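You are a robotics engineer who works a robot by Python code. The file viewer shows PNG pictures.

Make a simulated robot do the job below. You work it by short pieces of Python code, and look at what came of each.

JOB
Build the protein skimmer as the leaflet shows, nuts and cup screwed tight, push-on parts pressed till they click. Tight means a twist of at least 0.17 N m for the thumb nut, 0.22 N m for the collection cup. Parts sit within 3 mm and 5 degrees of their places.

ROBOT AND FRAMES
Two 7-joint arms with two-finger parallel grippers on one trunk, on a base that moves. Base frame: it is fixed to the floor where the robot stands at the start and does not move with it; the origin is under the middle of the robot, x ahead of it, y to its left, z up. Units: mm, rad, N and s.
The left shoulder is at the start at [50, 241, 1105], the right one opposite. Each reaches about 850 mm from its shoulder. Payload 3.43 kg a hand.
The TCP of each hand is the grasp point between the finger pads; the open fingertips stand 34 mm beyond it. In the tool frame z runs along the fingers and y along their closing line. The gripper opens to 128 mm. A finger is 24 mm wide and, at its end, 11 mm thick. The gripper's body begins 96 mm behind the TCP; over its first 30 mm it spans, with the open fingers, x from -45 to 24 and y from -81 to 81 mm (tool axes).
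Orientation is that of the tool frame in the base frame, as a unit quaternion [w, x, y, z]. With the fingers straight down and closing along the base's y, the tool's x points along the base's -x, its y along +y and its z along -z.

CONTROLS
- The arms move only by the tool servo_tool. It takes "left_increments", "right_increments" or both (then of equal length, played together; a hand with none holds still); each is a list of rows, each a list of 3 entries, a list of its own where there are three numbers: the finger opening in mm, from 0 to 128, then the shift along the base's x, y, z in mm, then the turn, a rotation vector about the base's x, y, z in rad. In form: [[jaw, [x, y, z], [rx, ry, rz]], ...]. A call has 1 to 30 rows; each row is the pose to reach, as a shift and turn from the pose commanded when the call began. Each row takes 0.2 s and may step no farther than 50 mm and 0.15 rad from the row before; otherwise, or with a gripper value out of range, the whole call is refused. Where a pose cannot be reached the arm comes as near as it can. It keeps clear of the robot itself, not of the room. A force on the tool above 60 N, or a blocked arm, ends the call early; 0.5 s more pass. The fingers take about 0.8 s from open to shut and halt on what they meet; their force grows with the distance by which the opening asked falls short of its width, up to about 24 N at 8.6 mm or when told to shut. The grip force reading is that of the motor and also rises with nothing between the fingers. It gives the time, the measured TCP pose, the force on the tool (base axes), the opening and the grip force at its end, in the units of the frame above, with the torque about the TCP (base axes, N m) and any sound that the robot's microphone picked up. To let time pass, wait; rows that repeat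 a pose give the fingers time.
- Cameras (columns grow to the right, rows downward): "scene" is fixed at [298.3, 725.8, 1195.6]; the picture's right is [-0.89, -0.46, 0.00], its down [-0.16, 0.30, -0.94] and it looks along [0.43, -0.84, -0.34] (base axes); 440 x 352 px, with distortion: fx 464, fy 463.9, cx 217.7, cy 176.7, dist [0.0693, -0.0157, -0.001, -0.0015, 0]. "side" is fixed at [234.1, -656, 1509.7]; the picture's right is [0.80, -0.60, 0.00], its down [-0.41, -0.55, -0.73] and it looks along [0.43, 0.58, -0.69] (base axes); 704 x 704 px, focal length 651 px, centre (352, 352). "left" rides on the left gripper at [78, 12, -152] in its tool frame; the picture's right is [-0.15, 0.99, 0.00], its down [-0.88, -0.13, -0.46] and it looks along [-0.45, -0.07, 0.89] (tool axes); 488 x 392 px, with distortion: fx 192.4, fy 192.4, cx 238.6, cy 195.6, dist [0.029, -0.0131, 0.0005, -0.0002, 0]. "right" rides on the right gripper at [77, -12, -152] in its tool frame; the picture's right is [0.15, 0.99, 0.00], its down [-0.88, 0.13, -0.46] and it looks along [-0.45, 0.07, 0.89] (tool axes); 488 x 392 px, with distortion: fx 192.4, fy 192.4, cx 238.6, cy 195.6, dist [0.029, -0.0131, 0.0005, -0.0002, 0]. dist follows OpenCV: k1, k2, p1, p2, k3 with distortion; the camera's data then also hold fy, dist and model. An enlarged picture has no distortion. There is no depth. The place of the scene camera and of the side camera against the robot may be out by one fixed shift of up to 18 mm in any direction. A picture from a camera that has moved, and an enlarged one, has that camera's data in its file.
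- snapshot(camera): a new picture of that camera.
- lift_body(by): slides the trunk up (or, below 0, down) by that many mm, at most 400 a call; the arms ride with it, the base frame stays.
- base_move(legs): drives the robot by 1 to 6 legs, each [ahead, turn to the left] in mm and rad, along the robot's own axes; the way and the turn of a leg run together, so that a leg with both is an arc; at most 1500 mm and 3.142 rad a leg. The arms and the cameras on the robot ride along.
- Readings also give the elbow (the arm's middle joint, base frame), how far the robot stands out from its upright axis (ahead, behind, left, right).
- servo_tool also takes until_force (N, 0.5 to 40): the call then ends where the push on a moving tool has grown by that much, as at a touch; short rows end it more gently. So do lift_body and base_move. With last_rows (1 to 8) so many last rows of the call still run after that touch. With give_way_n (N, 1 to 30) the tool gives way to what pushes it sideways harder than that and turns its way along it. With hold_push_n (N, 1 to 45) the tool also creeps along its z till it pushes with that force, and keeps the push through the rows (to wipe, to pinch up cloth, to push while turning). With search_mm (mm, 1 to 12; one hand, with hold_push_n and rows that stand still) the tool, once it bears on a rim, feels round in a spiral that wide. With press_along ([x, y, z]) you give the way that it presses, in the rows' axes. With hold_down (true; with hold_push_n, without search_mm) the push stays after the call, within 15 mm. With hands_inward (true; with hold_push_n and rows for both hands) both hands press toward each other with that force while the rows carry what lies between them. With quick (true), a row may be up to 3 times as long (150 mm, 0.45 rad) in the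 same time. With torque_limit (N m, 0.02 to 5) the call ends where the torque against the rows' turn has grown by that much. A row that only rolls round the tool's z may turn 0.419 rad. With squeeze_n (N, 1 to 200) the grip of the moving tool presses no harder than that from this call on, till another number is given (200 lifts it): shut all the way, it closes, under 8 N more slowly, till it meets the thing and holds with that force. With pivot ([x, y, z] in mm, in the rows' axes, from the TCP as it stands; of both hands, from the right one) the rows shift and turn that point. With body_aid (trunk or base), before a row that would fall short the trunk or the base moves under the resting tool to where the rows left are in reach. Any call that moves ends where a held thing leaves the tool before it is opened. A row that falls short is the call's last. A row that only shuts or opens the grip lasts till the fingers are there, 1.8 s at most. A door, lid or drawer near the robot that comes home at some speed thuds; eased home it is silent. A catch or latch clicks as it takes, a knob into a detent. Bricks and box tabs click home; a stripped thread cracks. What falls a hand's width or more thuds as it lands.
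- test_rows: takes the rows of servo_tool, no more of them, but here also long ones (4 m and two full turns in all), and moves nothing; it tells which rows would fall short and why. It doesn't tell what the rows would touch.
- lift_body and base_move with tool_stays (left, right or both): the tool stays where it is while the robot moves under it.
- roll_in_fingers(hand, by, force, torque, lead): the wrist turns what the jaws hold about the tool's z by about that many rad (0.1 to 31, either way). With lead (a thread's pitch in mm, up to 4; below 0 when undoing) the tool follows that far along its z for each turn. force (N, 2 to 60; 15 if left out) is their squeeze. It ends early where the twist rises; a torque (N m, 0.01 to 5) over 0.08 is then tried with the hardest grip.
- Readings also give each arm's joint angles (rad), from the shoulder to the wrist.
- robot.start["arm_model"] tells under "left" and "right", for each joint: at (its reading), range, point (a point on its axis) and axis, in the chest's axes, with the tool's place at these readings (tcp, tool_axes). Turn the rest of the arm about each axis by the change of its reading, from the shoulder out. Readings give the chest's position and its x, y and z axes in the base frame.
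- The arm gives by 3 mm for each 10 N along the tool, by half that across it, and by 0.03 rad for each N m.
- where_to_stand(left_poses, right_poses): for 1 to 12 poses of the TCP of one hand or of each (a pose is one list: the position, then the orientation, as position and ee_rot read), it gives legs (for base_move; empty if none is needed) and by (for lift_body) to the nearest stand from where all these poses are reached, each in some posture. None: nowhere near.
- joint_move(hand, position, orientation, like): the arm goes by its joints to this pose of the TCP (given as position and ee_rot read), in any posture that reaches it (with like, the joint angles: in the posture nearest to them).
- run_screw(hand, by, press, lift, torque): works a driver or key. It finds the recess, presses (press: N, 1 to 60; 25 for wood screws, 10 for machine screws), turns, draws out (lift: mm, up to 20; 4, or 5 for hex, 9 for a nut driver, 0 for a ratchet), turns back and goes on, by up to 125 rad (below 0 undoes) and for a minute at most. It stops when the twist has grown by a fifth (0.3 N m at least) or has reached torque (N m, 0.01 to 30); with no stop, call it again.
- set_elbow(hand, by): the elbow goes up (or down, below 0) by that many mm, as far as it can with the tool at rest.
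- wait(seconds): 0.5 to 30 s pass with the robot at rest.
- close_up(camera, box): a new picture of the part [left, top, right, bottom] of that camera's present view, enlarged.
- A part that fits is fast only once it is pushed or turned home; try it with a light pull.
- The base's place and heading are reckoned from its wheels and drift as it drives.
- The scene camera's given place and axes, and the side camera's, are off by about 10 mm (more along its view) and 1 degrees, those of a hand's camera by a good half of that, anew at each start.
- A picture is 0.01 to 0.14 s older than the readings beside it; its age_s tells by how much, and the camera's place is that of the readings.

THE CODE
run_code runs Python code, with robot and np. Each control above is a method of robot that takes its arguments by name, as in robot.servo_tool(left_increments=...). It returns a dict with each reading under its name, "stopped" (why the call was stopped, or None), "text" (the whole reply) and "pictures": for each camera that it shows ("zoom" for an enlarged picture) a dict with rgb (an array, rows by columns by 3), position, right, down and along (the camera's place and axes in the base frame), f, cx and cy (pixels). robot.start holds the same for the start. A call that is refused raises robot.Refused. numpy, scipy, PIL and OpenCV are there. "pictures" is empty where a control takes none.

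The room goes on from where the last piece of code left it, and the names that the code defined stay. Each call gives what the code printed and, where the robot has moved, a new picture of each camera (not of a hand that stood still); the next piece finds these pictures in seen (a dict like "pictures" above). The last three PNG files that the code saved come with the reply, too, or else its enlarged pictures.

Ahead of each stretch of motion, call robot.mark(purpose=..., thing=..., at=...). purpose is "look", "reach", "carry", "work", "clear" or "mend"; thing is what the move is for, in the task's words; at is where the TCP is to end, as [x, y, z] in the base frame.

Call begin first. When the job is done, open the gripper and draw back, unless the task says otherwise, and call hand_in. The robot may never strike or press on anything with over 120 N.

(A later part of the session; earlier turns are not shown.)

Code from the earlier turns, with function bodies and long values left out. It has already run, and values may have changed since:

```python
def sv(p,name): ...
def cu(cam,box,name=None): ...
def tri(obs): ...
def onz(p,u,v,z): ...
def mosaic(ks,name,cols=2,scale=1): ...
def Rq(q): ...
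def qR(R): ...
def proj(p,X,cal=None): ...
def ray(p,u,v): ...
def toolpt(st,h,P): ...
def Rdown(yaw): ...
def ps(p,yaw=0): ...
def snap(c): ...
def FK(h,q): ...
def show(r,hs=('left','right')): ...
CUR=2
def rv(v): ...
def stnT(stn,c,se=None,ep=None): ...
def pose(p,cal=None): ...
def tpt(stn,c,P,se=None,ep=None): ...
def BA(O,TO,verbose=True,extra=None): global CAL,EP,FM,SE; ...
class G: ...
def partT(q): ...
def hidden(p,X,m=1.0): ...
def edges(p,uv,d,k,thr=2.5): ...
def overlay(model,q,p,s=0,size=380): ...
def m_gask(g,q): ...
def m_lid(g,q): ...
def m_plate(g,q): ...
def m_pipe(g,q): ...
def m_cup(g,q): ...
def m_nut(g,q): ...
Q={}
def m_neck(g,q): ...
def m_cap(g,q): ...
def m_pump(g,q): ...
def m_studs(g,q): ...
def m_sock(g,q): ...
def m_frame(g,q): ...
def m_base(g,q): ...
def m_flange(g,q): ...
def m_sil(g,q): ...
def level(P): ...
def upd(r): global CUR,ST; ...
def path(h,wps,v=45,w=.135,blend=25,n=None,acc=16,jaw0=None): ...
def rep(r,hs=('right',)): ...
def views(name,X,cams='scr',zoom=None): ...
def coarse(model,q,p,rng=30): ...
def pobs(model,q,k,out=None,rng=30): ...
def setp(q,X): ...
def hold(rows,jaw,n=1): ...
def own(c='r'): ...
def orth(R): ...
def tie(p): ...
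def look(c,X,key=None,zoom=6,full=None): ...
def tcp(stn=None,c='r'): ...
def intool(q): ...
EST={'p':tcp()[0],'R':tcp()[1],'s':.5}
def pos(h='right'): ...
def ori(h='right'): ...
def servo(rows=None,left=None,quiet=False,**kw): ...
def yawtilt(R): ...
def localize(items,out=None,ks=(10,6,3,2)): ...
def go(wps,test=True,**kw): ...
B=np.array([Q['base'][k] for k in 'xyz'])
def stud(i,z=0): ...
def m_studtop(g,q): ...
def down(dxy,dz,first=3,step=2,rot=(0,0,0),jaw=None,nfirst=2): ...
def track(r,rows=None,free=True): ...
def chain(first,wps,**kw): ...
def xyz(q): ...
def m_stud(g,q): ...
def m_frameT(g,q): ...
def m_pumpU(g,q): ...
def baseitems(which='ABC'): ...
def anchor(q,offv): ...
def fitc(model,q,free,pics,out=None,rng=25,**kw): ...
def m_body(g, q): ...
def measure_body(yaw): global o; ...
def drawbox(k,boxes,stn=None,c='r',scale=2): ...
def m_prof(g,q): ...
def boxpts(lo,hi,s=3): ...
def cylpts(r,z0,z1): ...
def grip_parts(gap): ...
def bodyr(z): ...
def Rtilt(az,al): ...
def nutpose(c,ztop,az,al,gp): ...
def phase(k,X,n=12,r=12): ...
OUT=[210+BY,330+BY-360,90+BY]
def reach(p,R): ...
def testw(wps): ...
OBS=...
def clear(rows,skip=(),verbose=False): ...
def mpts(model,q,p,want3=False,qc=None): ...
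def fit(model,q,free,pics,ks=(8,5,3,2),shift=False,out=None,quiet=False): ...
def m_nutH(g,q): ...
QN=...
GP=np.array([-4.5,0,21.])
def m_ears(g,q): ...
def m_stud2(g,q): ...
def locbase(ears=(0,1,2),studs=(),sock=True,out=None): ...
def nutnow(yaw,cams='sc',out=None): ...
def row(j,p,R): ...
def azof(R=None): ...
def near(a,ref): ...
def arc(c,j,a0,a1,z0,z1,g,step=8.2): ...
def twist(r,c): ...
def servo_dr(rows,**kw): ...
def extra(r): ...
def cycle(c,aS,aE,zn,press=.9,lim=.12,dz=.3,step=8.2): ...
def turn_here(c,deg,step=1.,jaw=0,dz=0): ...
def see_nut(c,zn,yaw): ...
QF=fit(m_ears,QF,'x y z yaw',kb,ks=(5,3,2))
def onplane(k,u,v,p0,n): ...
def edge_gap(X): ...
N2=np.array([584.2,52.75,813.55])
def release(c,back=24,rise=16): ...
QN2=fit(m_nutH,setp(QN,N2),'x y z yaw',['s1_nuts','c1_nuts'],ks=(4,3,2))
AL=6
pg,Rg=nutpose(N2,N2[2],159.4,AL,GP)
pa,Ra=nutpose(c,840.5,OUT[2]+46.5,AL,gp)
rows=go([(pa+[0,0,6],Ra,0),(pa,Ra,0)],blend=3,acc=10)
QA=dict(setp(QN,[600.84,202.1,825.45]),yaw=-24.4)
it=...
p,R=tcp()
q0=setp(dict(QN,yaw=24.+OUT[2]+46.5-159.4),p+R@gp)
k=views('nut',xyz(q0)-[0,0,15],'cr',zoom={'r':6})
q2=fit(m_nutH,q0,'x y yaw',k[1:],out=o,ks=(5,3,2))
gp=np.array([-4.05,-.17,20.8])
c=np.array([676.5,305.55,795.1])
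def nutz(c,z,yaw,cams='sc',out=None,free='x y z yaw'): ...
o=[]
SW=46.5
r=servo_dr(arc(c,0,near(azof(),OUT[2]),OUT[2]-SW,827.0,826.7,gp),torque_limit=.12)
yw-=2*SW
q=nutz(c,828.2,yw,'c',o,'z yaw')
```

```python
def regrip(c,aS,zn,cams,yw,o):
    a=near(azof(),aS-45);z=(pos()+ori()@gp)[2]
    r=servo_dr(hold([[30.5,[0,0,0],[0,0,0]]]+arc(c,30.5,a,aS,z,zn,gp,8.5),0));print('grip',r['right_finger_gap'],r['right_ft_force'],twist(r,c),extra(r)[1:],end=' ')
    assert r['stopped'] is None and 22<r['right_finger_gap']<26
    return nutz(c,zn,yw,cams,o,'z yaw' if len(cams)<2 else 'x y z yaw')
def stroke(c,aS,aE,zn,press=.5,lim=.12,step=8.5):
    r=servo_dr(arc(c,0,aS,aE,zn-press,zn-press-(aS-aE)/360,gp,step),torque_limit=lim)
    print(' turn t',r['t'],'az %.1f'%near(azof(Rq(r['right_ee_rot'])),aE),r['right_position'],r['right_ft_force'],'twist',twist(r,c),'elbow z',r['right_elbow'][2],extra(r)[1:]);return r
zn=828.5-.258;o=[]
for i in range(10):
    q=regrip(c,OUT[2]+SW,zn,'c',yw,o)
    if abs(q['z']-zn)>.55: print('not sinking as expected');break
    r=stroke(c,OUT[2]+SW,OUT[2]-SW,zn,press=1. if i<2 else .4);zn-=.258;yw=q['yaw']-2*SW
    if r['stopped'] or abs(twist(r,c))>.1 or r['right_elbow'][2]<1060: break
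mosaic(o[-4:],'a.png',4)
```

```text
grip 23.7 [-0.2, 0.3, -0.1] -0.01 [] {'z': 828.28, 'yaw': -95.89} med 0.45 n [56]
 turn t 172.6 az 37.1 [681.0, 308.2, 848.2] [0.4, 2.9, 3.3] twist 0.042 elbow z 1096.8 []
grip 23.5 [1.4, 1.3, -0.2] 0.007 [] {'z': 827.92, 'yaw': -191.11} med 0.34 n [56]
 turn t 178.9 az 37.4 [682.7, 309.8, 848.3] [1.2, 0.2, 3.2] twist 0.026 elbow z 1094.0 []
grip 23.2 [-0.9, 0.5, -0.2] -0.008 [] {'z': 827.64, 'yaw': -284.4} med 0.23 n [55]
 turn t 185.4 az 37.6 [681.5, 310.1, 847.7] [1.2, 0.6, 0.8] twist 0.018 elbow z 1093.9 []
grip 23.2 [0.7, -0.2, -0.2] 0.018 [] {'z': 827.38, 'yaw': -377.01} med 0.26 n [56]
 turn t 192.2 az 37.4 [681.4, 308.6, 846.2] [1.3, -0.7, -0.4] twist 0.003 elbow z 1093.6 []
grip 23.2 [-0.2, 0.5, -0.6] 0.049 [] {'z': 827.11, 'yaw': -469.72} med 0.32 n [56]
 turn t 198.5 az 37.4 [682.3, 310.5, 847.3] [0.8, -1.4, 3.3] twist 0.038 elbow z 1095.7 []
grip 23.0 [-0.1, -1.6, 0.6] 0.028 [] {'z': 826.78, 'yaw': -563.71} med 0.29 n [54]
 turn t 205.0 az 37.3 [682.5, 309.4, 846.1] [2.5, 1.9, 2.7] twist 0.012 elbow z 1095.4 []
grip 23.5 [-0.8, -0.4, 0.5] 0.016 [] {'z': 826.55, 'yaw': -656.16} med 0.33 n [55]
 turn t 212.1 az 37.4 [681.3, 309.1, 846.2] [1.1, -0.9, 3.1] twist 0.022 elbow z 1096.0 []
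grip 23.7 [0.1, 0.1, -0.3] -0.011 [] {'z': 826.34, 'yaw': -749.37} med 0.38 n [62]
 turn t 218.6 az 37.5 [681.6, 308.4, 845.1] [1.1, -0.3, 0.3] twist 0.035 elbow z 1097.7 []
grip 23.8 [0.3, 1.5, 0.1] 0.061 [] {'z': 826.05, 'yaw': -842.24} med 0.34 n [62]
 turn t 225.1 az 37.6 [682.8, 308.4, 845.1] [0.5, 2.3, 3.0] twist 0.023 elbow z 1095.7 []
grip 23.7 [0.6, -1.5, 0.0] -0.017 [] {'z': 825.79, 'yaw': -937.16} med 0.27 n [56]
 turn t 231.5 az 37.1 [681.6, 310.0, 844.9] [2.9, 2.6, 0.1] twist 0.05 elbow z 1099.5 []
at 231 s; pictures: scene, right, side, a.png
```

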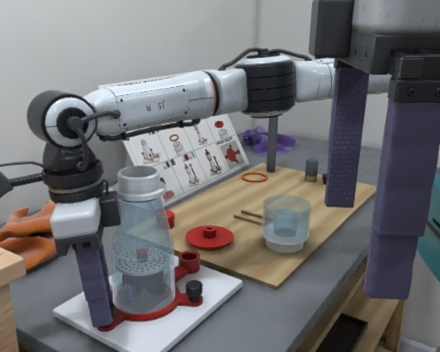

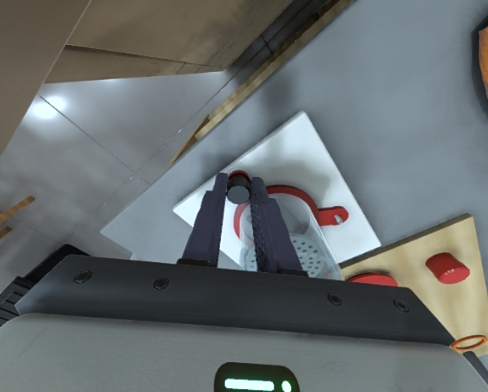

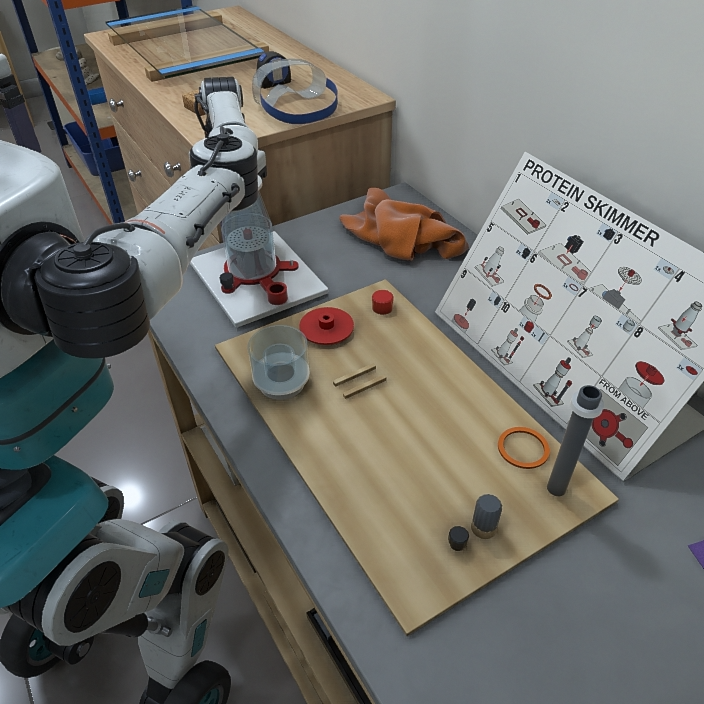

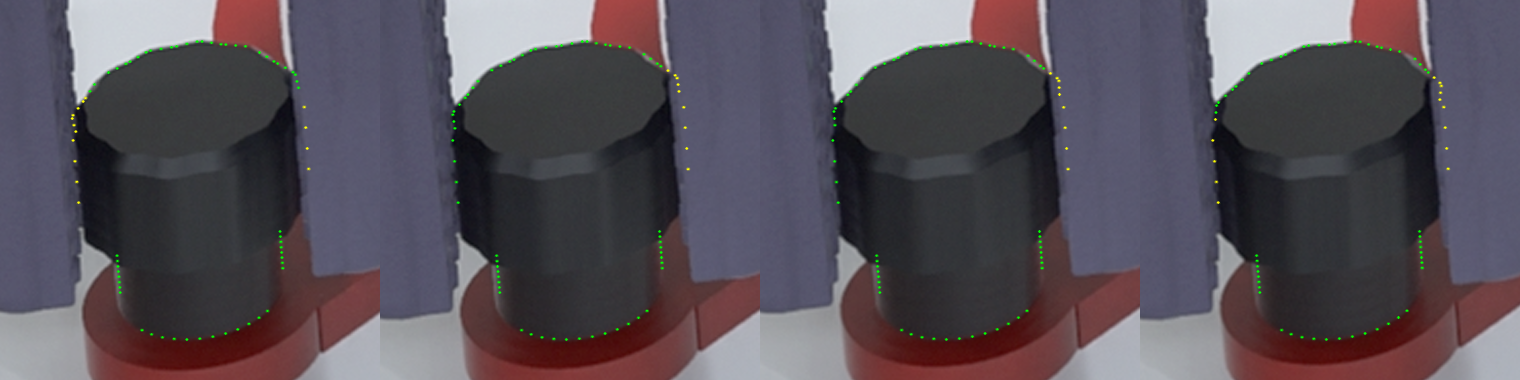

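```python
o=[];q=regrip(c,OUT[2]+SW,zn,'c',yw,o);yw=q['yaw']
r=stroke(c,OUT[2]+SW,OUT[2]+SW-58,zn,press=.3,lim=.18,step=4)
q=nutz(c,825.45,yw-58,'c',o,'z yaw');mosaic(o,'a.png')
```

```text
grip 23.5 [0.8, 1.0, -0.4] 0.023 [] {'z': 825.5, 'yaw': -1030.88} med 0.33 n [54]
 turn t 238.8 az 72.7 [678.9, 313.3, 845.1] [1.0, -0.6, 0.2] twist 0.131 elbow z 1100.2 []
{'z': 825.45, 'yaw': -1088.88} med 0.59 n [3]
at 239 s; pictures: scene, right, side, a.png
```

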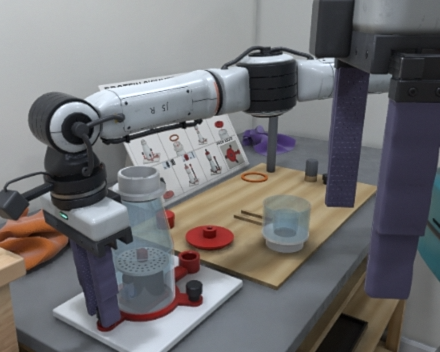

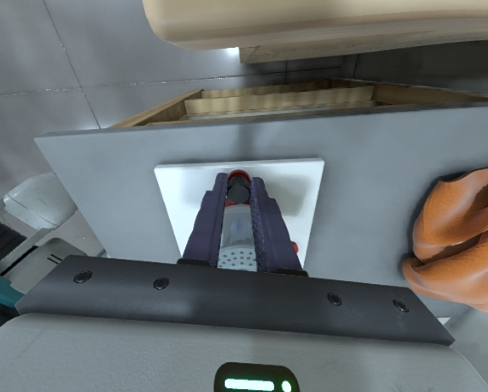

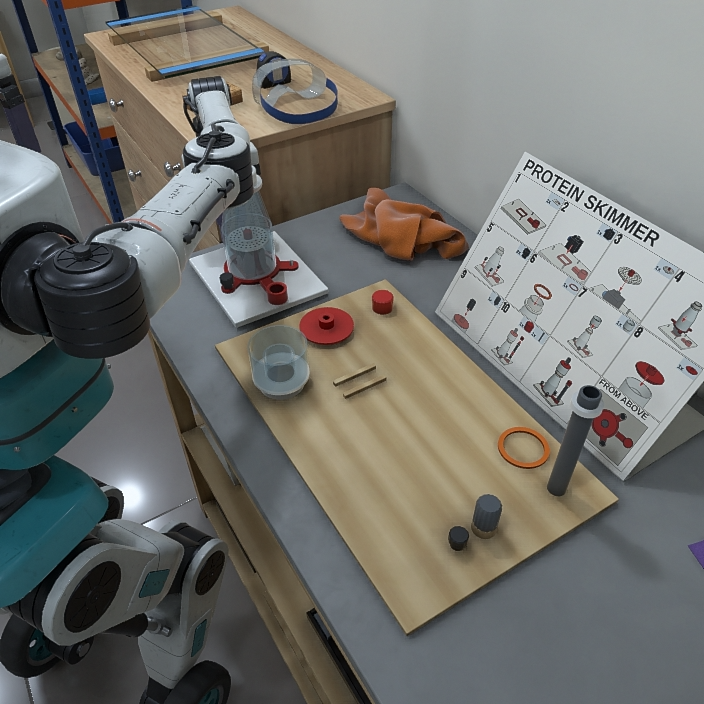

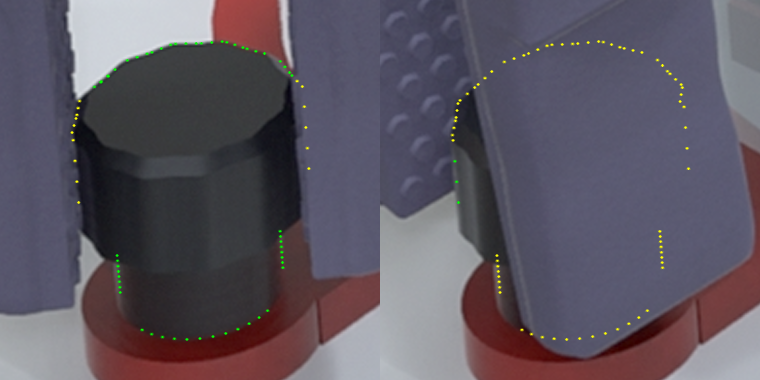

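```python
def nutyaw(c,zn,yaw):
    k=views('nut',[c[0],c[1],zn-10],'r',{'r':6});q=fitc(m_nutH,setp(dict(QN,yaw=yaw),[c[0],c[1],zn]),'x y yaw',k,rng=14);return q['yaw']
y0=nutyaw(c,825.45,yw-58)
r=servo_dr(turn_here(c,-13,step=2.2));rep(r);print(twist(r,c))
print(nutyaw(c,825.45,y0-12)-y0)
```

```text
{'x': 677.57, 'y': 307.16, 'yaw': -1088.63} med 0.40 n [59]
t 240.4 stopped None
right [680.4, 311.7, 845.0] yaw -120.31 tilt [-3.01 -5.55] F [0.9, 0.6, 0.3] T [0.07, -0.03, 0.27] gap 23.5 24.6 q [1.487, -0.178, -1.569, 0.548, -1.618, 1.618, 0.127] elb [556.8, 64.8, 1100.5]
  >> right joints allow a turn about the tool's z of: [2.793, -3.142]
  >> stops so far: 1
0.267
{'x': 677.28, 'y': 306.65, 'yaw': -1101.68} med 0.41 n [62]
-13.045786234128627
at 240 s; pictures: scene, right, side, 435_zoom.png, 438_zoom.png
```

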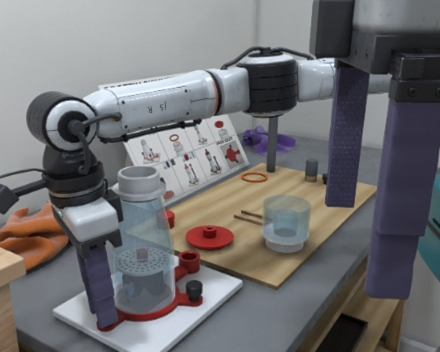

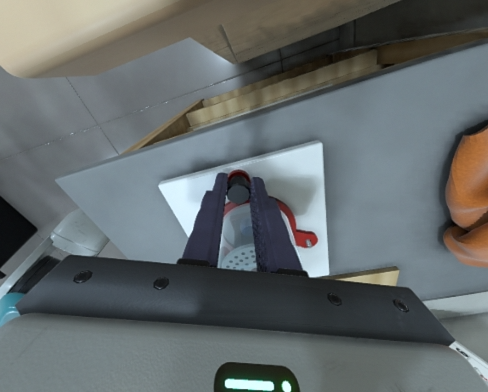

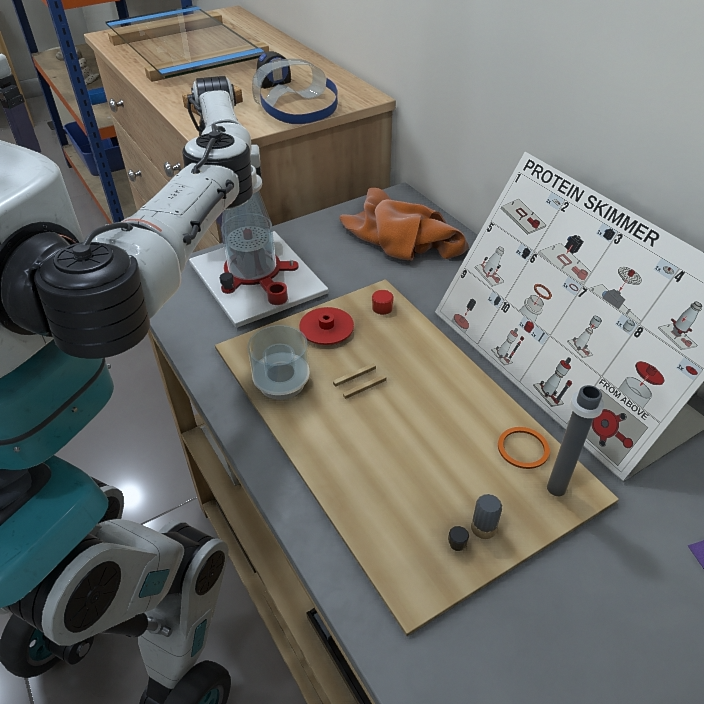

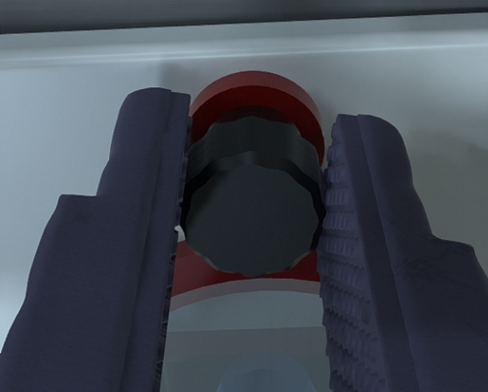

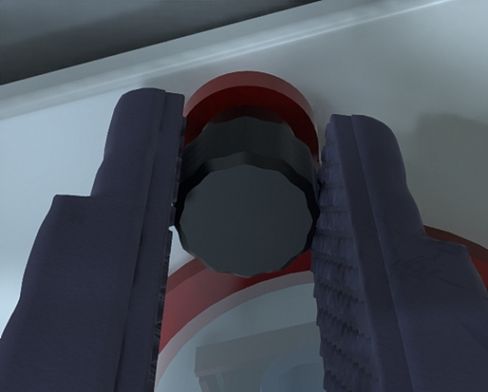

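```python
robot.mark(purpose='clear',thing='thumb nut',at=[640,335,985])
rows=chain([[31,[0,0,0],[0,0,0.015]]],[(pos()+[-3,2,22],Rtilt(80,6),31),([640,335,885],Rtilt(115,6),34)],blend=4)
assert clear(rows)>4
r=servo(rows)
OBS['nutC']=(stud(2)[:2],[0,826],[12.5,12.5])
r=upd(robot.lift_body(by=100));track(r,[[0,[0,0,100],[0,0,0]]],r['stopped'] is None);rep(r);print(r['chest position'])
AL=8
QN3=fit(m_nutH,setp(dict(QN,yaw=12.2),[576.1,-416.5,813.5]),'x y z yaw',['s1_nut3','c2_nut3'],ks=(4,3,2));N3=xyz(QN3)
pg,Rg=nutpose(N3,N3[2],147.2,AL,GP)
rows=go([([555,265,990],Rg,42),([575,100,980],Rg,42),([595,-250,950],Rg,42),(pg+[0,0,75],Rg,40),(pg+[0,0,20],Rg,38)],blend=18)
assert clear(rows)>6
robot.mark(purpose='reach',thing='thumb nut',at=pg.tolist())
r=servo(rows)
o=[];k=views('nut',N3-[0,0,10],'r',{'r':6});q=fitc(m_nutH,QN3,'x y yaw',k,out=o);g=intool(q);print(g);EST['R']=orth(EST['R']+tcp()[1]);anchor(QN3,g)
ksil=views('sil',[620,-420,825],'r',{'r':5})
mosaic(o,'a.png')
```

```text
clearance {'body': (6.7, 0, 'box')}
t 242.9 stopped None
right [639.4, 335.8, 883.7] yaw -64.91 tilt [ 2.91 -5.65] F [0.0, 0.4, 0.3] T [0.02, 0.02, -0.01] gap 33.4 0.0 q [1.55, -0.178, -1.553, 0.78, -1.669, 1.66, -0.607] elb [559.6, 63.8, 1118.8]
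  >> right joints allow a turn about the tool's z of: [3.665, -2.269]
  >> stops so far: 1
t 244.8 stopped None
right [638.7, 336.0, 982.8] yaw -64.97 tilt [ 2.85 -5.75] F [0.3, -0.1, -0.1] T [0.02, -0.01, 0.02] gap 33.4 0.1 q [1.546, -0.178, -1.548, 0.78, -1.676, 1.662, -0.606] elb [558.2, 67.3, 1216.5]
  >> stops so far: 1
[169.3, 65.2, 1225.3]
{'x': 576.24, 'y': -416.55, 'z': 813.36, 'yaw': 12.11} med 0.20 n [79, 72]
clearance {'cup': (56.6, 13, 'tip'), 'sil': (12.5, 23, 'tip'), 'body': (42.0, 6, 'tip')}
t 250.1 stopped None
right [569.6, -412.6, 852.1] yaw -32.61 tilt [ 6.71 -4.35] F [0.1, 0.3, 0.1] T [0.02, 0.03, 0.01] gap 40.0 0.1 q [1.442, 2.175, -1.995, 1.955, -1.836, 0.962, -2.258] elb [285.6, -441.5, 1233.8]
  >> right joints allow a turn about the tool's z of: [5.585, -0.698]
  >> stops so far: 1
{'x': 575.52, 'y': -416.13, 'yaw': 12.03} med 0.27 n [78]
[-0.44 -0.2  39.81]
at 250 s; pictures: scene, right, left, side, a.png
```

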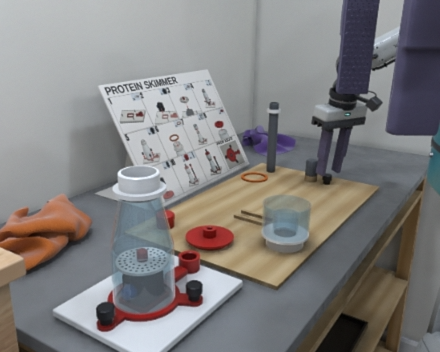

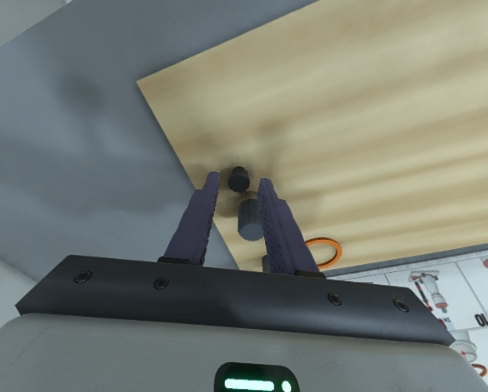

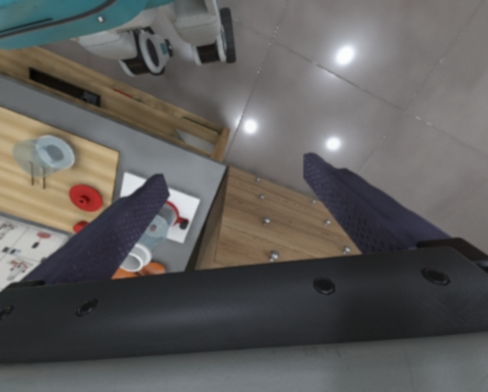

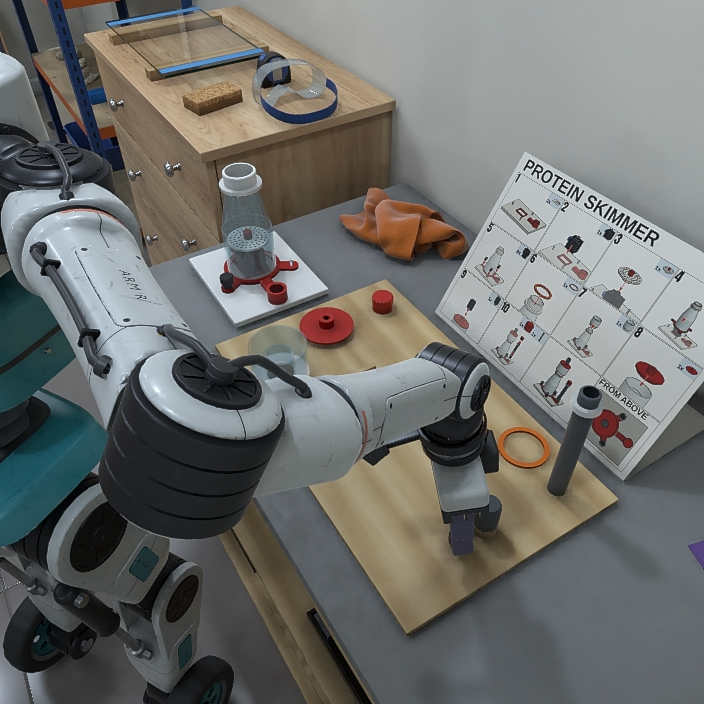

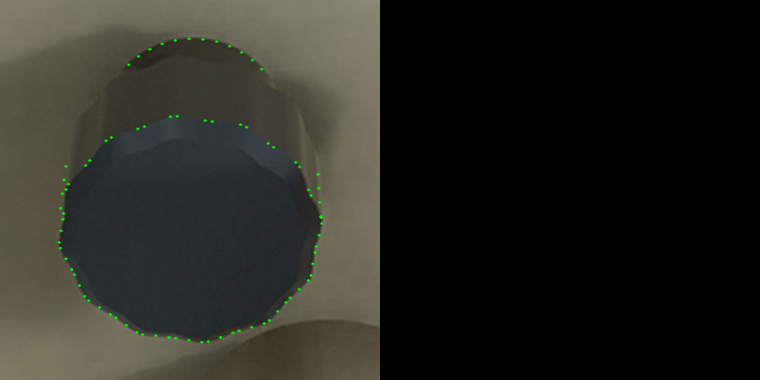

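```python
o=[]
kn=views('neck',B+[0,0,190],'sc');QK=fitc(m_neck,setp(Q['neck'],B+[0,0,200]),'x y z',kn,out=o)
kb=views('fl',B+[0,0,6],'sc',{'c':3.5});QF=fit(m_ears,QF,'x y z yaw',kb,ks=(4,3,2))
kB=views('stB',stud(1,10),'s');pobs(m_stud2,setp({},stud(1)),kB[0],o,4)
ksil+=views('sil',[620,-420,825],'c')
Q['sil']=fitc(m_sil,setp(Q['sil'],[620,-420.5,843]),'x y z r h',['s1_nut3',ksil[1]],out=o)
r=servo(hold(path('right',[(pg,Rg,34)]),0,1))
assert 22<r['right_finger_gap']<26
k=views('nut',N3-[0,0,10],'r',{'r':6});q=fitc(m_nutH,QN3,'x y yaw',k,rng=12);gp=intool(q);print(gp)
c=stud(1);pa,Ra=nutpose(c,840.5,OUT[1]+SW,AL,gp)
rows=go([(pg+[-2,8,60],None,0),([665,-200,905],Rtilt(85,AL),0),([742,60,900],Rtilt(20,AL),0),(pa+[12,-14,22],Ra,0),(pa+[0,0,8],Ra,0),(pa,Ra,0)],blend=7,acc=14)
assert clear(rows)>4
robot.mark(purpose='carry',thing='thumb nut',at=(pa-[0,0,12]).tolist())
r=servo(rows)
QC=dict(setp(QN,[676.5,305.55,825.4]),yaw=-1101.5)
it=[(m_ears,dict(QF,ears=(1,)),views('e1',stud(1,6),'r',{'r':5})[0]),(m_ears,dict(QF,ears=(2,)),views('e2',stud(2,6),'r',{'r':5})[0])]
it.append((m_nutH,QC,it[1][2]));localize(it,None,ks=(10,6,4,3,2))
p,R=tcp();yw=12.+OUT[1]+SW-147.2;q0=setp(dict(QN,yaw=yw),p+R@gp)
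k=views('nut',xyz(q0)-[0,0,15],'sr',zoom={'r':6})
q2=fit(m_nutH,q0,'x y yaw',k[1:],ks=(5,3,2));print(intool(q2),xyz(q2))
q=fit(m_nutH,q2,'x y z yaw',k,out=o,ks=(8,6,4,3,2));print(intool(q),'stud',c)
mosaic(o,'a.png',4)
```

```text
{'x': 668.82, 'y': 231.92, 'z': 994.89} med 0.13 n [107, 107]
{'x': 668.68, 'y': 231.9, 'z': 800.97, 'yaw': -6.22} med 0.17 n [62, 61]
s85_stB [0.3 0.5] 28; {'x': 619.24, 'y': -420.26, 'z': 843.9, 'r': 15.84, 'h': 38.95} med 0.35 n [50, 41]
t 251.3 stopped None
right [568.1, -410.0, 833.6] yaw -32.61 tilt [ 6.71 -4.35] F [0.2, -0.3, 1.2] T [-0.01, -0.02, 0.0] gap 23.8 24.4 q [1.464, 2.152, -2.066, 1.936, -1.869, 0.916, -2.234] elb [291.6, -439.2, 1232.8]
  >> right joints allow a turn about the tool's z of: [5.585, -0.698]
  >> stops so far: 1
{'x': 576.07, 'y': -415.25, 'yaw': 11.48} med 0.43 n [69]
[-5.83 -0.15 21.74]
clearance {'sil': (14.0, 0, 'tip'), 'body': (7.8, 24, 'tip')}
t 256.8 stopped None
right [734.4, 190.3, 861.3] yaw -169.53 tilt [-7.68 -1.39] F [0.1, 0.7, -0.4] T [-0.02, 0.01, 0.0] gap 23.8 23.4 q [1.391, 0.243, -1.7, 0.869, -1.487, 1.414, 0.88] elb [613.2, -50.4, 1167.2]
  >> right joints allow a turn about the tool's z of: [2.094, -3.84]
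  >> stops so far: 1
localized [734.31 190.12 861.53] (-169.5, array([-7.69, -1.35])) was [735.22 190.16 861.27] med 0.22 [32, 22, 72]
{'x': 725.68, 'y': 188.63, 'yaw': -125.26} med 0.44 n [61]
[-5.85 -0.08 21.74] [725.68 188.63 840.78]
{'x': 725.98, 'y': 188.78, 'z': 841.31, 'yaw': -125.06} med 0.30 n [53, 61]
[-5.6  -0.17 21.18] stud [728.22 188.46 795.09]
at 257 s; pictures: scene, right, side, a.png
```

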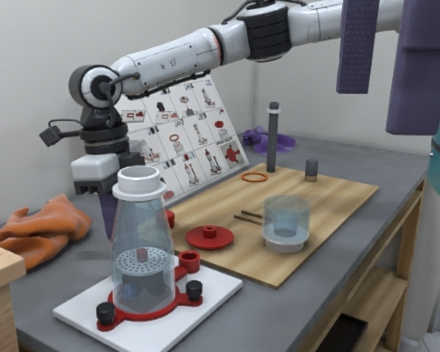

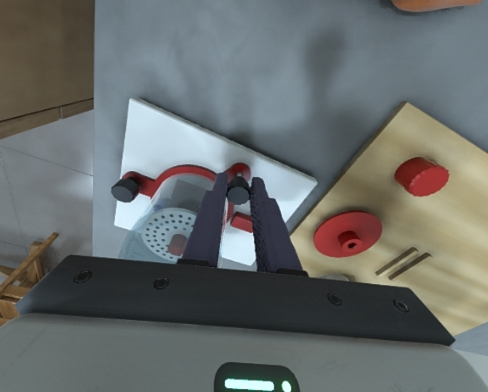

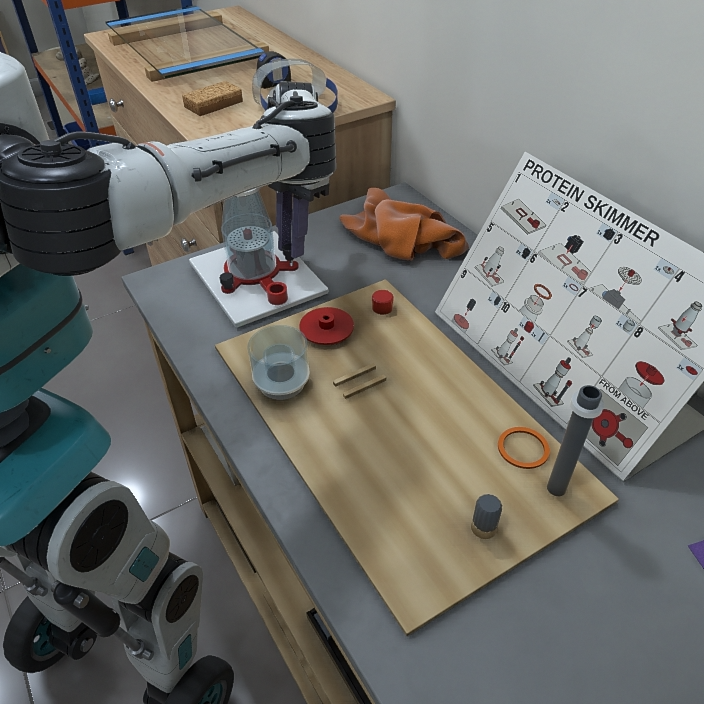

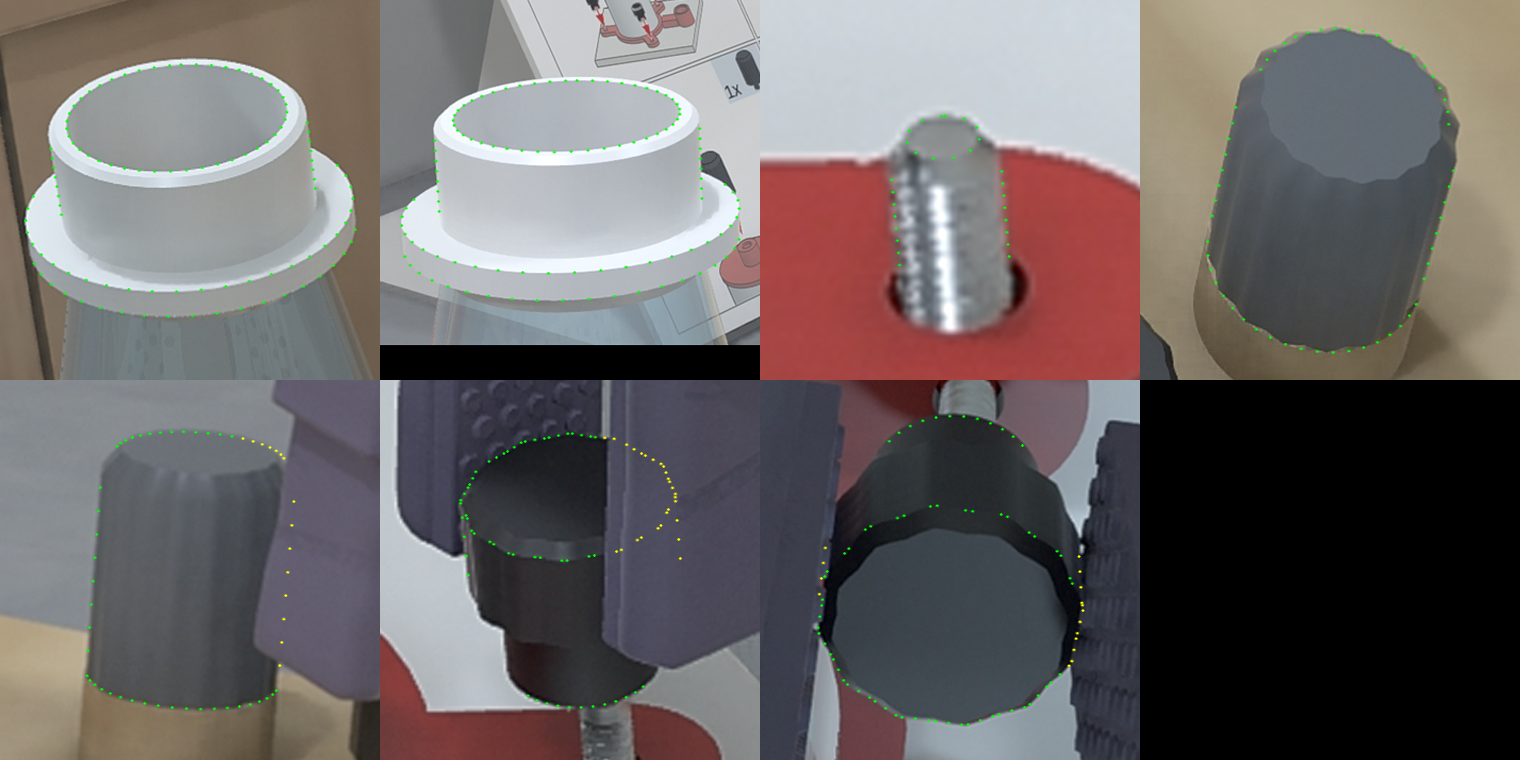

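```python
gp=np.array([-5.62,-.15,21.25]);anchor(setp({},[725.95,188.75,841.25]),gp)
c=np.array([728.2,188.3,795.1])
robot.mark(purpose='work',thing='thumb nut',at=nutpose(c,825.5,OUT[1],AL,gp)[0].tolist())
r=servo_dr(down((2.25,-.45),14,first=3.5,step=1.75),until_force=8);rep(r)
o=[];yw=-125.1;q=nutz(c,828.5,yw,'s',o,'z yaw');pobs(m_nutH,q,'s%d_nut'%CUR,None,6)
assert r['stopped'] is None and q['z']<829.3 and np.hypot(*r['right_ft_force'][:2])<5
r=servo_dr(arc(c,0,near(azof(),OUT[1]),OUT[1]-SW,827.0,826.7,gp),torque_limit=.12);rep(r);print(twist(r,c))
assert r['stopped'] is None and np.hypot(*r['right_ft_force'][:2])<5
zn=828.5-.258;yw-=2*SW;dz0=q['z']-828.5
for i in range(10):
    q=regrip(c,OUT[1]+SW,zn,'s',yw,o)
    if abs(q['z']-dz0-zn)>.6: print('not sinking as expected');break
    r=stroke(c,OUT[1]+SW,OUT[1]-SW,zn,press=1. if i<2 else .4);zn-=.258;yw=q['yaw']-2*SW
    if r['stopped'] or abs(twist(r,c))>.1 or r['right_elbow'][2]<1060: break
mosaic(o[:2]+o[-2:],'a.png',4)
```

```text
t 258.6 stopped None
right [736.5, 190.1, 848.9] yaw -169.53 tilt [-7.8 -1.4] F [-0.3, 0.4, 2.5] T [0.01, -0.01, -0.01] gap 23.8 24.4 q [1.368, 0.223, -1.702, 0.82, -1.491, 1.398, 0.852] elb [611.0, -46.9, 1161.0]
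  >> right joints allow a turn about the tool's z of: [2.094, -3.84]
  >> stops so far: 1
{'z': 828.51, 'yaw': -126.62} med 0.20 n [51]
s88_nut [-0.3  0. ] 51; t 261.4 stopped None
right [728.9, 179.5, 848.0] yaw 97.31 tilt [-1.09  8.11] F [-1.3, -1.2, 2.0] T [-0.03, 0.08, 0.01] gap 23.8 24.0 q [1.396, 0.461, -1.759, 1.234, -1.564, 1.141, 2.662] elb [622.7, -119.3, 1173.3]
  >> right joints allow a turn about the tool's z of: [0.349, -5.585]
  >> stops so far: 1
-0.002
grip 23.7 [-0.8, -0.4, 0.8] 0.027 [] {'z': 828.22, 'yaw': -218.33} med 0.15 n [51]
 turn t 267.9 az -83.3 [729.1, 179.5, 848.6] [-0.6, -3.3, 4.0] twist 0.042 elbow z 1173.6 []
grip 23.4 [-0.9, 1.2, 0.3] 0.043 [] {'z': 827.74, 'yaw': -309.89} med 0.20 n [51]
 turn t 274.5 az -82.9 [729.2, 177.9, 848.4] [-2.3, -3.5, 3.4] twist 0.003 elbow z 1172.6 []
grip 23.5 [0.2, -2.0, 0.7] 0.029 [] {'z': 827.54, 'yaw': -403.94} med 0.18 n [51]
 turn t 281.2 az -82.9 [730.2, 177.9, 848.1] [-0.2, -4.9, -0.4] twist 0.008 elbow z 1171.5 []
grip 23.1 [0.4, -1.2, -0.6] -0.002 [] {'z': 827.34, 'yaw': -498.27} med 0.18 n [48]
 turn t 287.9 az -82.9 [729.5, 179.8, 847.2] [-1.3, -6.6, 4.1] twist 0.04 elbow z 1171.1 []
grip 23.1 [2.4, -1.7, 0.6] -0.011 [] {'z': 827.14, 'yaw': -591.78} med 0.25 n [48]
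 turn t 294.8 az -82.7 [729.1, 178.2, 846.8] [-0.7, -5.6, 1.0] twist 0.028 elbow z 1170.4 []
grip 23.1 [-0.8, -1.2, 0.1] -0.0 [] {'z': 826.78, 'yaw': -684.92} med 0.22 n [46]
 turn t 302.1 az -82.7 [729.1, 179.8, 847.2] [-2.2, -3.7, 3.6] twist 0.018 elbow z 1171.3 []
grip 23.5 [-0.1, -1.1, 0.4] -0.009 [] {'z': 826.61, 'yaw': -777.72} med 0.23 n [48]
 turn t 309.0 az -83.0 [729.9, 179.3, 847.2] [0.6, -4.2, 1.1] twist 0.018 elbow z 1174.4 []
grip 23.6 [0.6, -0.2, -0.4] 0.007 [] {'z': 826.34, 'yaw': -872.26} med 0.12 n [51]
 turn t 315.7 az -82.9 [729.8, 179.3, 847.5] [-2.2, -3.1, 5.9] twist 0.005 elbow z 1174.5 []
grip 23.7 [0.2, -0.8, 0.8] 0.002 [] {'z': 826.14, 'yaw': -965.6} med 0.12 n [51]
 turn t 322.4 az -82.9 [729.1, 179.2, 846.5] [-0.8, -5.3, 4.5] twist 0.058 elbow z 1170.6 []
grip 23.7 [-0.1, -2.0, -0.4] 0.01 [] {'z': 825.93, 'yaw': -1058.08} med 0.12 n [53]
 turn t 329.4 az -82.9 [730.5, 178.0, 845.7] [-0.5, -5.5, 2.4] twist 0.022 elbow z 1170.0 []
at 329 s; pictures: scene, right, side, a.png
```

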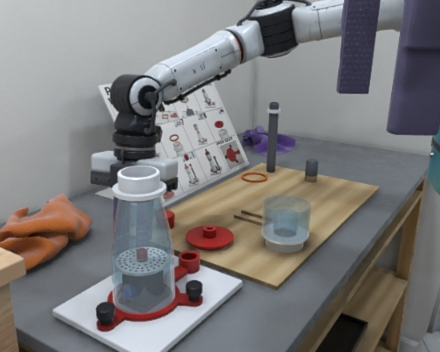

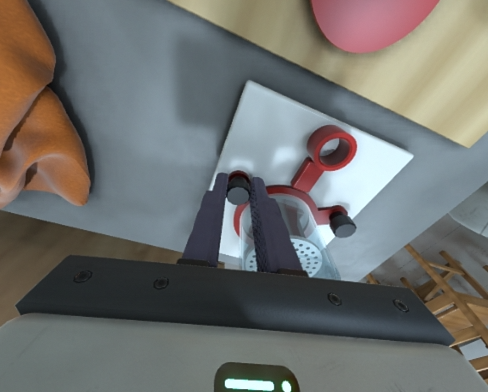

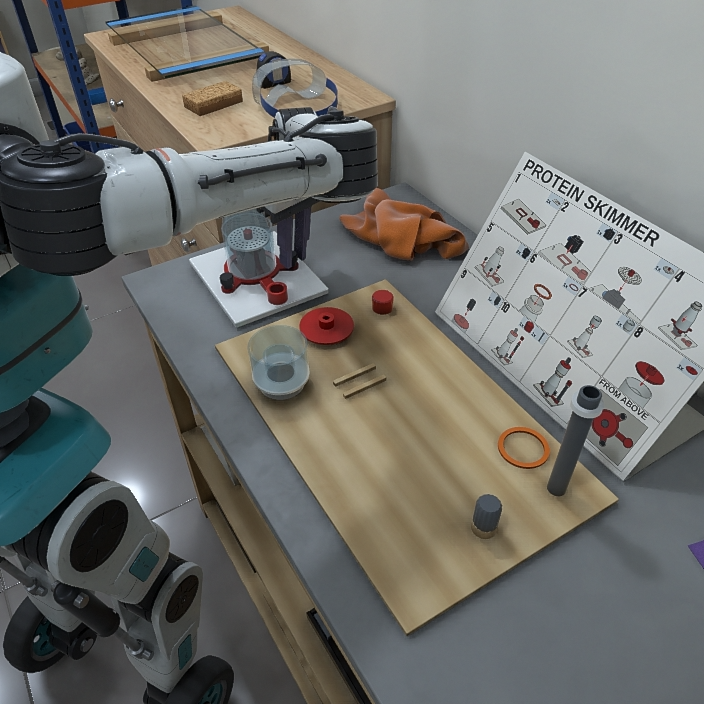

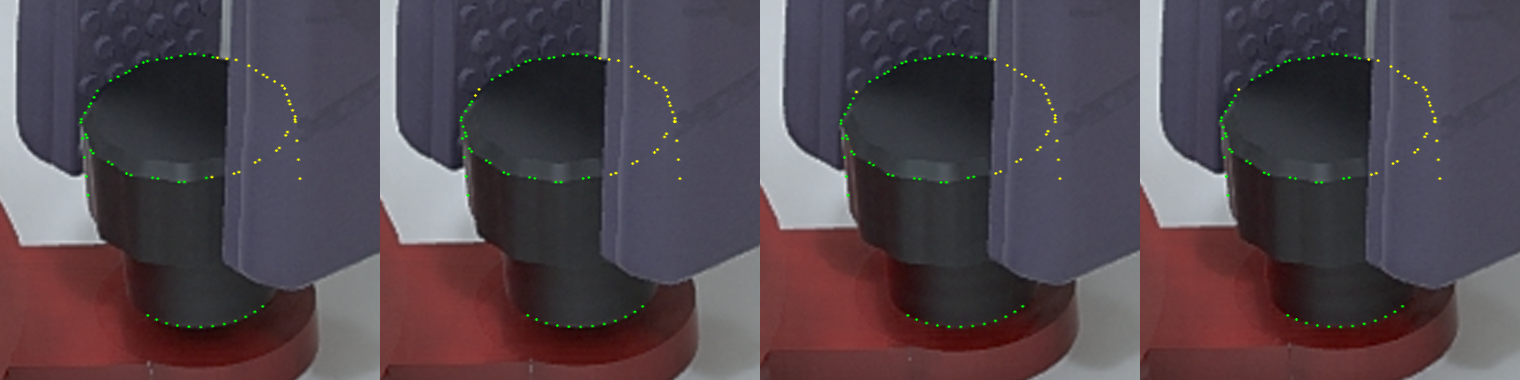

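```python
o=[];q=regrip(c,OUT[1]+SW,zn,'s',yw,o);yw=q['yaw']
r=stroke(c,OUT[1]+SW,OUT[1]+SW-58,zn,press=.3,lim=.18,step=4)
if r['stopped'] is None and .07<twist(r,c)<.18:
    y0=nutyaw(c,825.45,yw-58)
    r=servo_dr(turn_here(c,-13.5,step=2.2));rep(r);print(twist(r,c))
    print(nutyaw(c,825.45,y0-12)-y0)
q=nutz(c,825.45,yw-71,'s',o,'z yaw');mosaic(o,'a.png')
```

```text
grip 23.6 [-0.3, -0.9, 1.2] 0.001 [] {'z': 825.67, 'yaw': -1150.07} med 0.16 n [52]
 turn t 337.3 az -47.5 [736.4, 179.9, 845.1] [1.9, -4.2, 1.5] twist 0.122 elbow z 1161.7 []
{'x': 729.81, 'y': 187.78, 'yaw': -1208.32} med 0.26 n [59]
t 338.9 stopped None
right [734.3, 179.9, 844.3] yaw 118.89 tilt [-3.93  6.83] F [-0.1, -4.2, 0.7] T [-0.01, -0.11, 0.22] gap 23.6 24.0 q [1.368, 0.419, -1.714, 1.127, -1.529, 1.208, 2.208] elb [619.7, -103.9, 1161.7]
  >> right joints allow a turn about the tool's z of: [0.698, -5.061]
  >> stops so far: 1
0.194
{'x': 729.79, 'y': 188.16, 'yaw': -1220.8} med 0.32 n [57]
-12.482175970628987
{'z': 825.45, 'yaw': -1221.07} med 0.00 n [0]
at 339 s; pictures: scene, right, side, a.png
```

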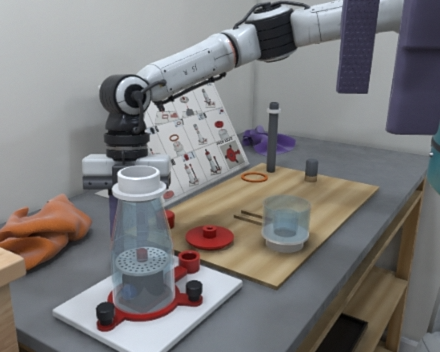

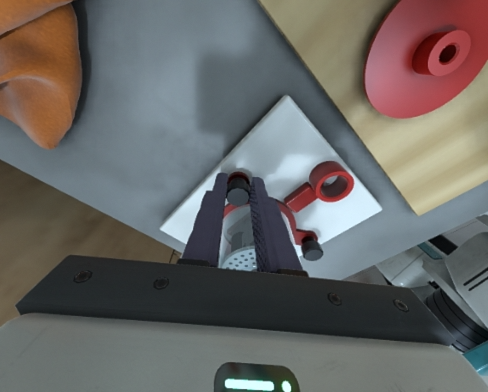

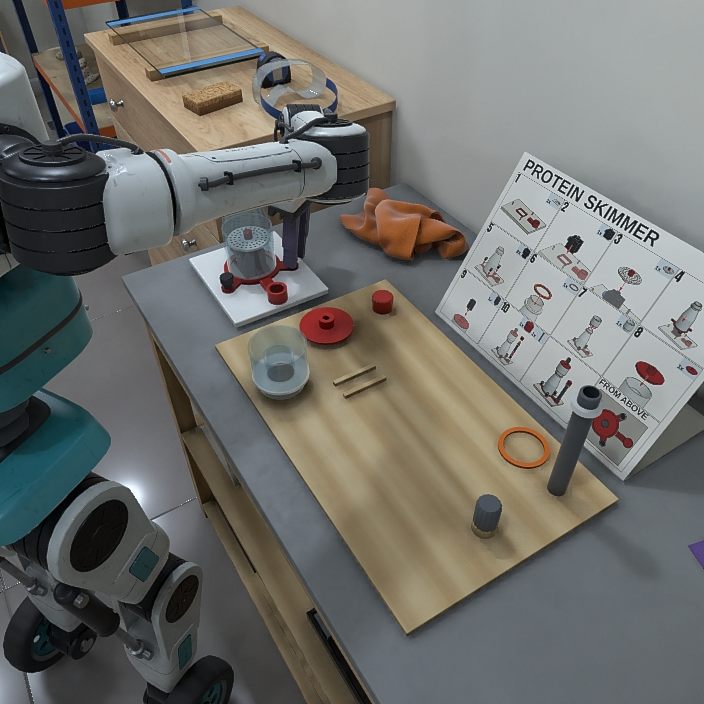

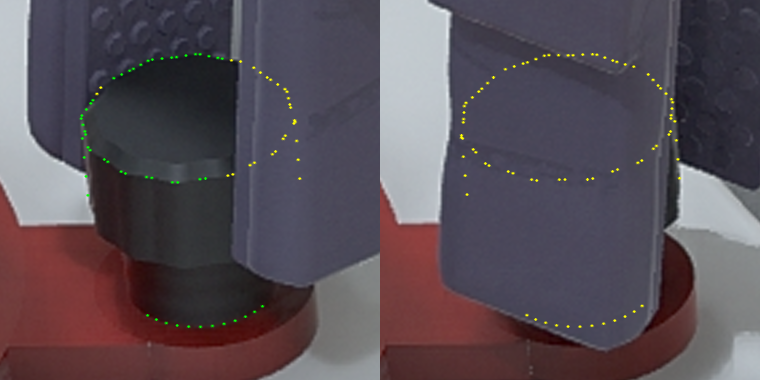

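```python
rows=turn_here(c,-5,step=1.7)
for a in rows: a[1][1]-=.5
r=servo_dr(rows);rep(r);print(twist(r,c))
o=[]
Q['pipe']=fitc(m_pipe,setp(Q['pipe'],[738.5,-437,979]),'x y z ri r h rf hf L',['s1_pipet','c2_pipet'],rng=15)
Q['pipe']=fit(m_pipe,Q['pipe'],'x y z ri r h rf hf L',['s1_pipet','c2_pipet','s2_pipeb','c1_gask'],ks=(5,3,2),out=o)
OBS['pipe']=(xyz(Q['pipe'])[:2],)+OBS['pipe'][1:];OBS['sil']=(xyz(Q['sil'])[:2],)+OBS['sil'][1:]
GK=xyz(Q['gask'])
def clearat(p,R,j,**kw): return clear([row(j,np.array(p,float),R)],**kw)
for yaw in range(-180,181,15):
    print(yaw,end=' ');clearat([GK[0],GK[1],823],Rdown(yaw),82)
```

```text
t 340.0 stopped None
right [733.6, 179.5, 845.5] yaw 114.05 tilt [-3.39  7.37] F [1.3, -2.4, 2.8] T [0.01, -0.08, 0.22] gap 23.6 23.7 q [1.367, 0.435, -1.714, 1.155, -1.539, 1.192, 2.307] elb [623.6, -110.9, 1162.6]
  >> right joints allow a turn about the tool's z of: [0.698, -5.236]
  >> stops so far: 1
0.218
{'x': 738.47, 'y': -437.44, 'z': 978.63, 'ri': 9.3, 'r': 12.44, 'h': 16.04, 'rf': 18.0, 'hf': 8.14, 'L': 191.65} med 0.15 n [164, 155]
{'x': 738.48, 'y': -437.43, 'z': 978.63, 'ri': 9.3, 'r': 12.44, 'h': 16.04, 'rf': 18.0, 'hf': 8.13, 'L': 190.16} med 0.17 n [164, 155, 77, 50]
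-180 clearance {'pipe': (-10.7, 0, 'house')}
-165 clearance {'pipe': (-7.2, 0, 'house')}
-150 clearance {'pipe': (8.8, 0, 'house')}
-135 clearance {'pipe': (10.0, 0, 'box')}
-120 clearance {'pipe': (8.8, 0, 'box')}
-105 clearance {'pipe': (11.9, 0, 'box')}
-90 clearance {'pipe': (10.2, 0, 'box')}
-75 clearance {'pipe': (8.6, 0, 'box')}
-60 clearance {'pipe': (13.2, 0, 'house')}
-45 clearance {'pipe': (-1.8, 0, 'house')}
-30 clearance {'pipe': (-12.3, 0, 'house')}
-15 clearance {'pipe': (-9.1, 0, 'house')}
0 clearance {'pipe': (-10.7, 0, 'house')}
15 clearance {'pipe': (-7.2, 0, 'house')}
30 clearance {'pipe': (8.8, 0, 'house')}
45 clearance {'pipe': (-4.3, 0, 'cam')}
60 clearance {'pipe': (-11.5, 0, 'cam')}
75 clearance {'pipe': (-11.2, 0, 'cam')}
90 clearance {'pipe': (-1.1, 0, 'cam')}
105 clearance {'pipe': (17.2, 0, 'cam')}
120 clearance {'pipe': (13.2, 0, 'house')}
135 clearance {'pipe': (-1.8, 0, 'house')}
150 clearance {'pipe': (-12.3, 0, 'house')}
165 clearance {'pipe': (-9.1, 0, 'house')}
180 clearance {'pipe': (-10.7, 0, 'house')}
at 340 s; pictures: scene, right, side
```

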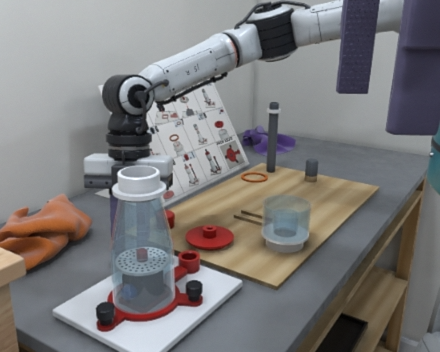

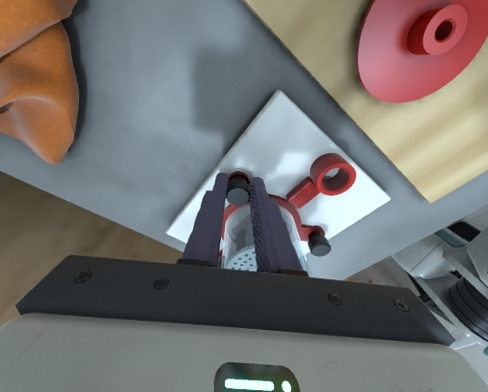

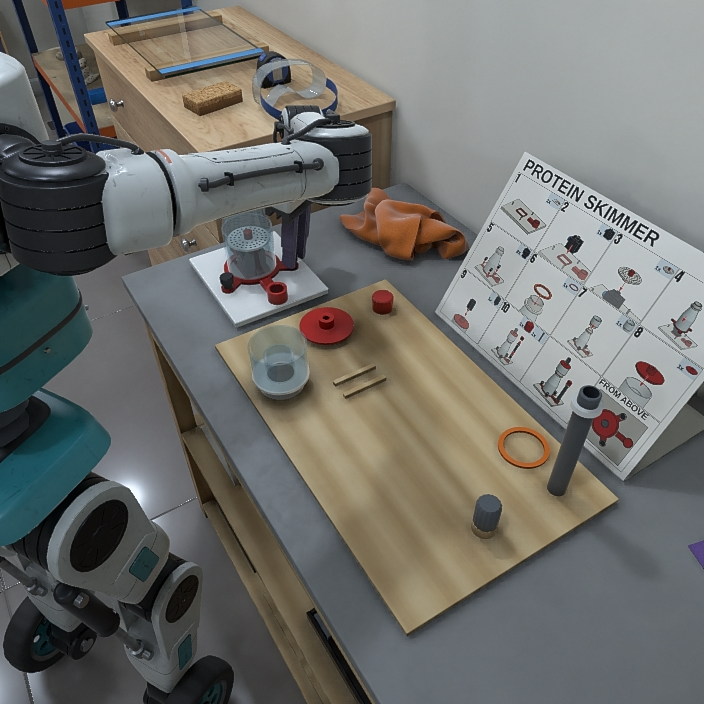

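```python
print(nutyaw(c,825.45,-1225.5))
o=[]
kb=views('fl',B+[0,-20,6],'sc',{'c':3.2});q=fit(m_ears,QF,'x y z yaw',kb,ks=(6,4,3,2),out=o);fit(m_sock,Q['base'],'x y',kb,ks=(6,3,2))
fit(m_nutH,QA,'x y z yaw',kb,ks=(4,3,2));fit(m_nutH,QC,'z yaw',kb[1:],ks=(4,3,2))
mosaic(o,'a.png')
```

```text
{'x': 729.18, 'y': 187.81, 'yaw': -1223.83} med 0.29 n [55]
-1223.8312671158565
{'x': 668.87, 'y': 231.97, 'z': 800.97, 'yaw': -6.16} med 0.20 n [52, 62]
{'x': 668.67, 'y': 232.26} med 0.23 n [60, 58]
{'x': 601.06, 'y': 202.34, 'z': 825.42, 'yaw': -24.11} med 0.11 n [79, 72]
{'z': 825.46, 'yaw': -1099.84} med 0.32 n [72]
at 340 s; pictures: a.png
```

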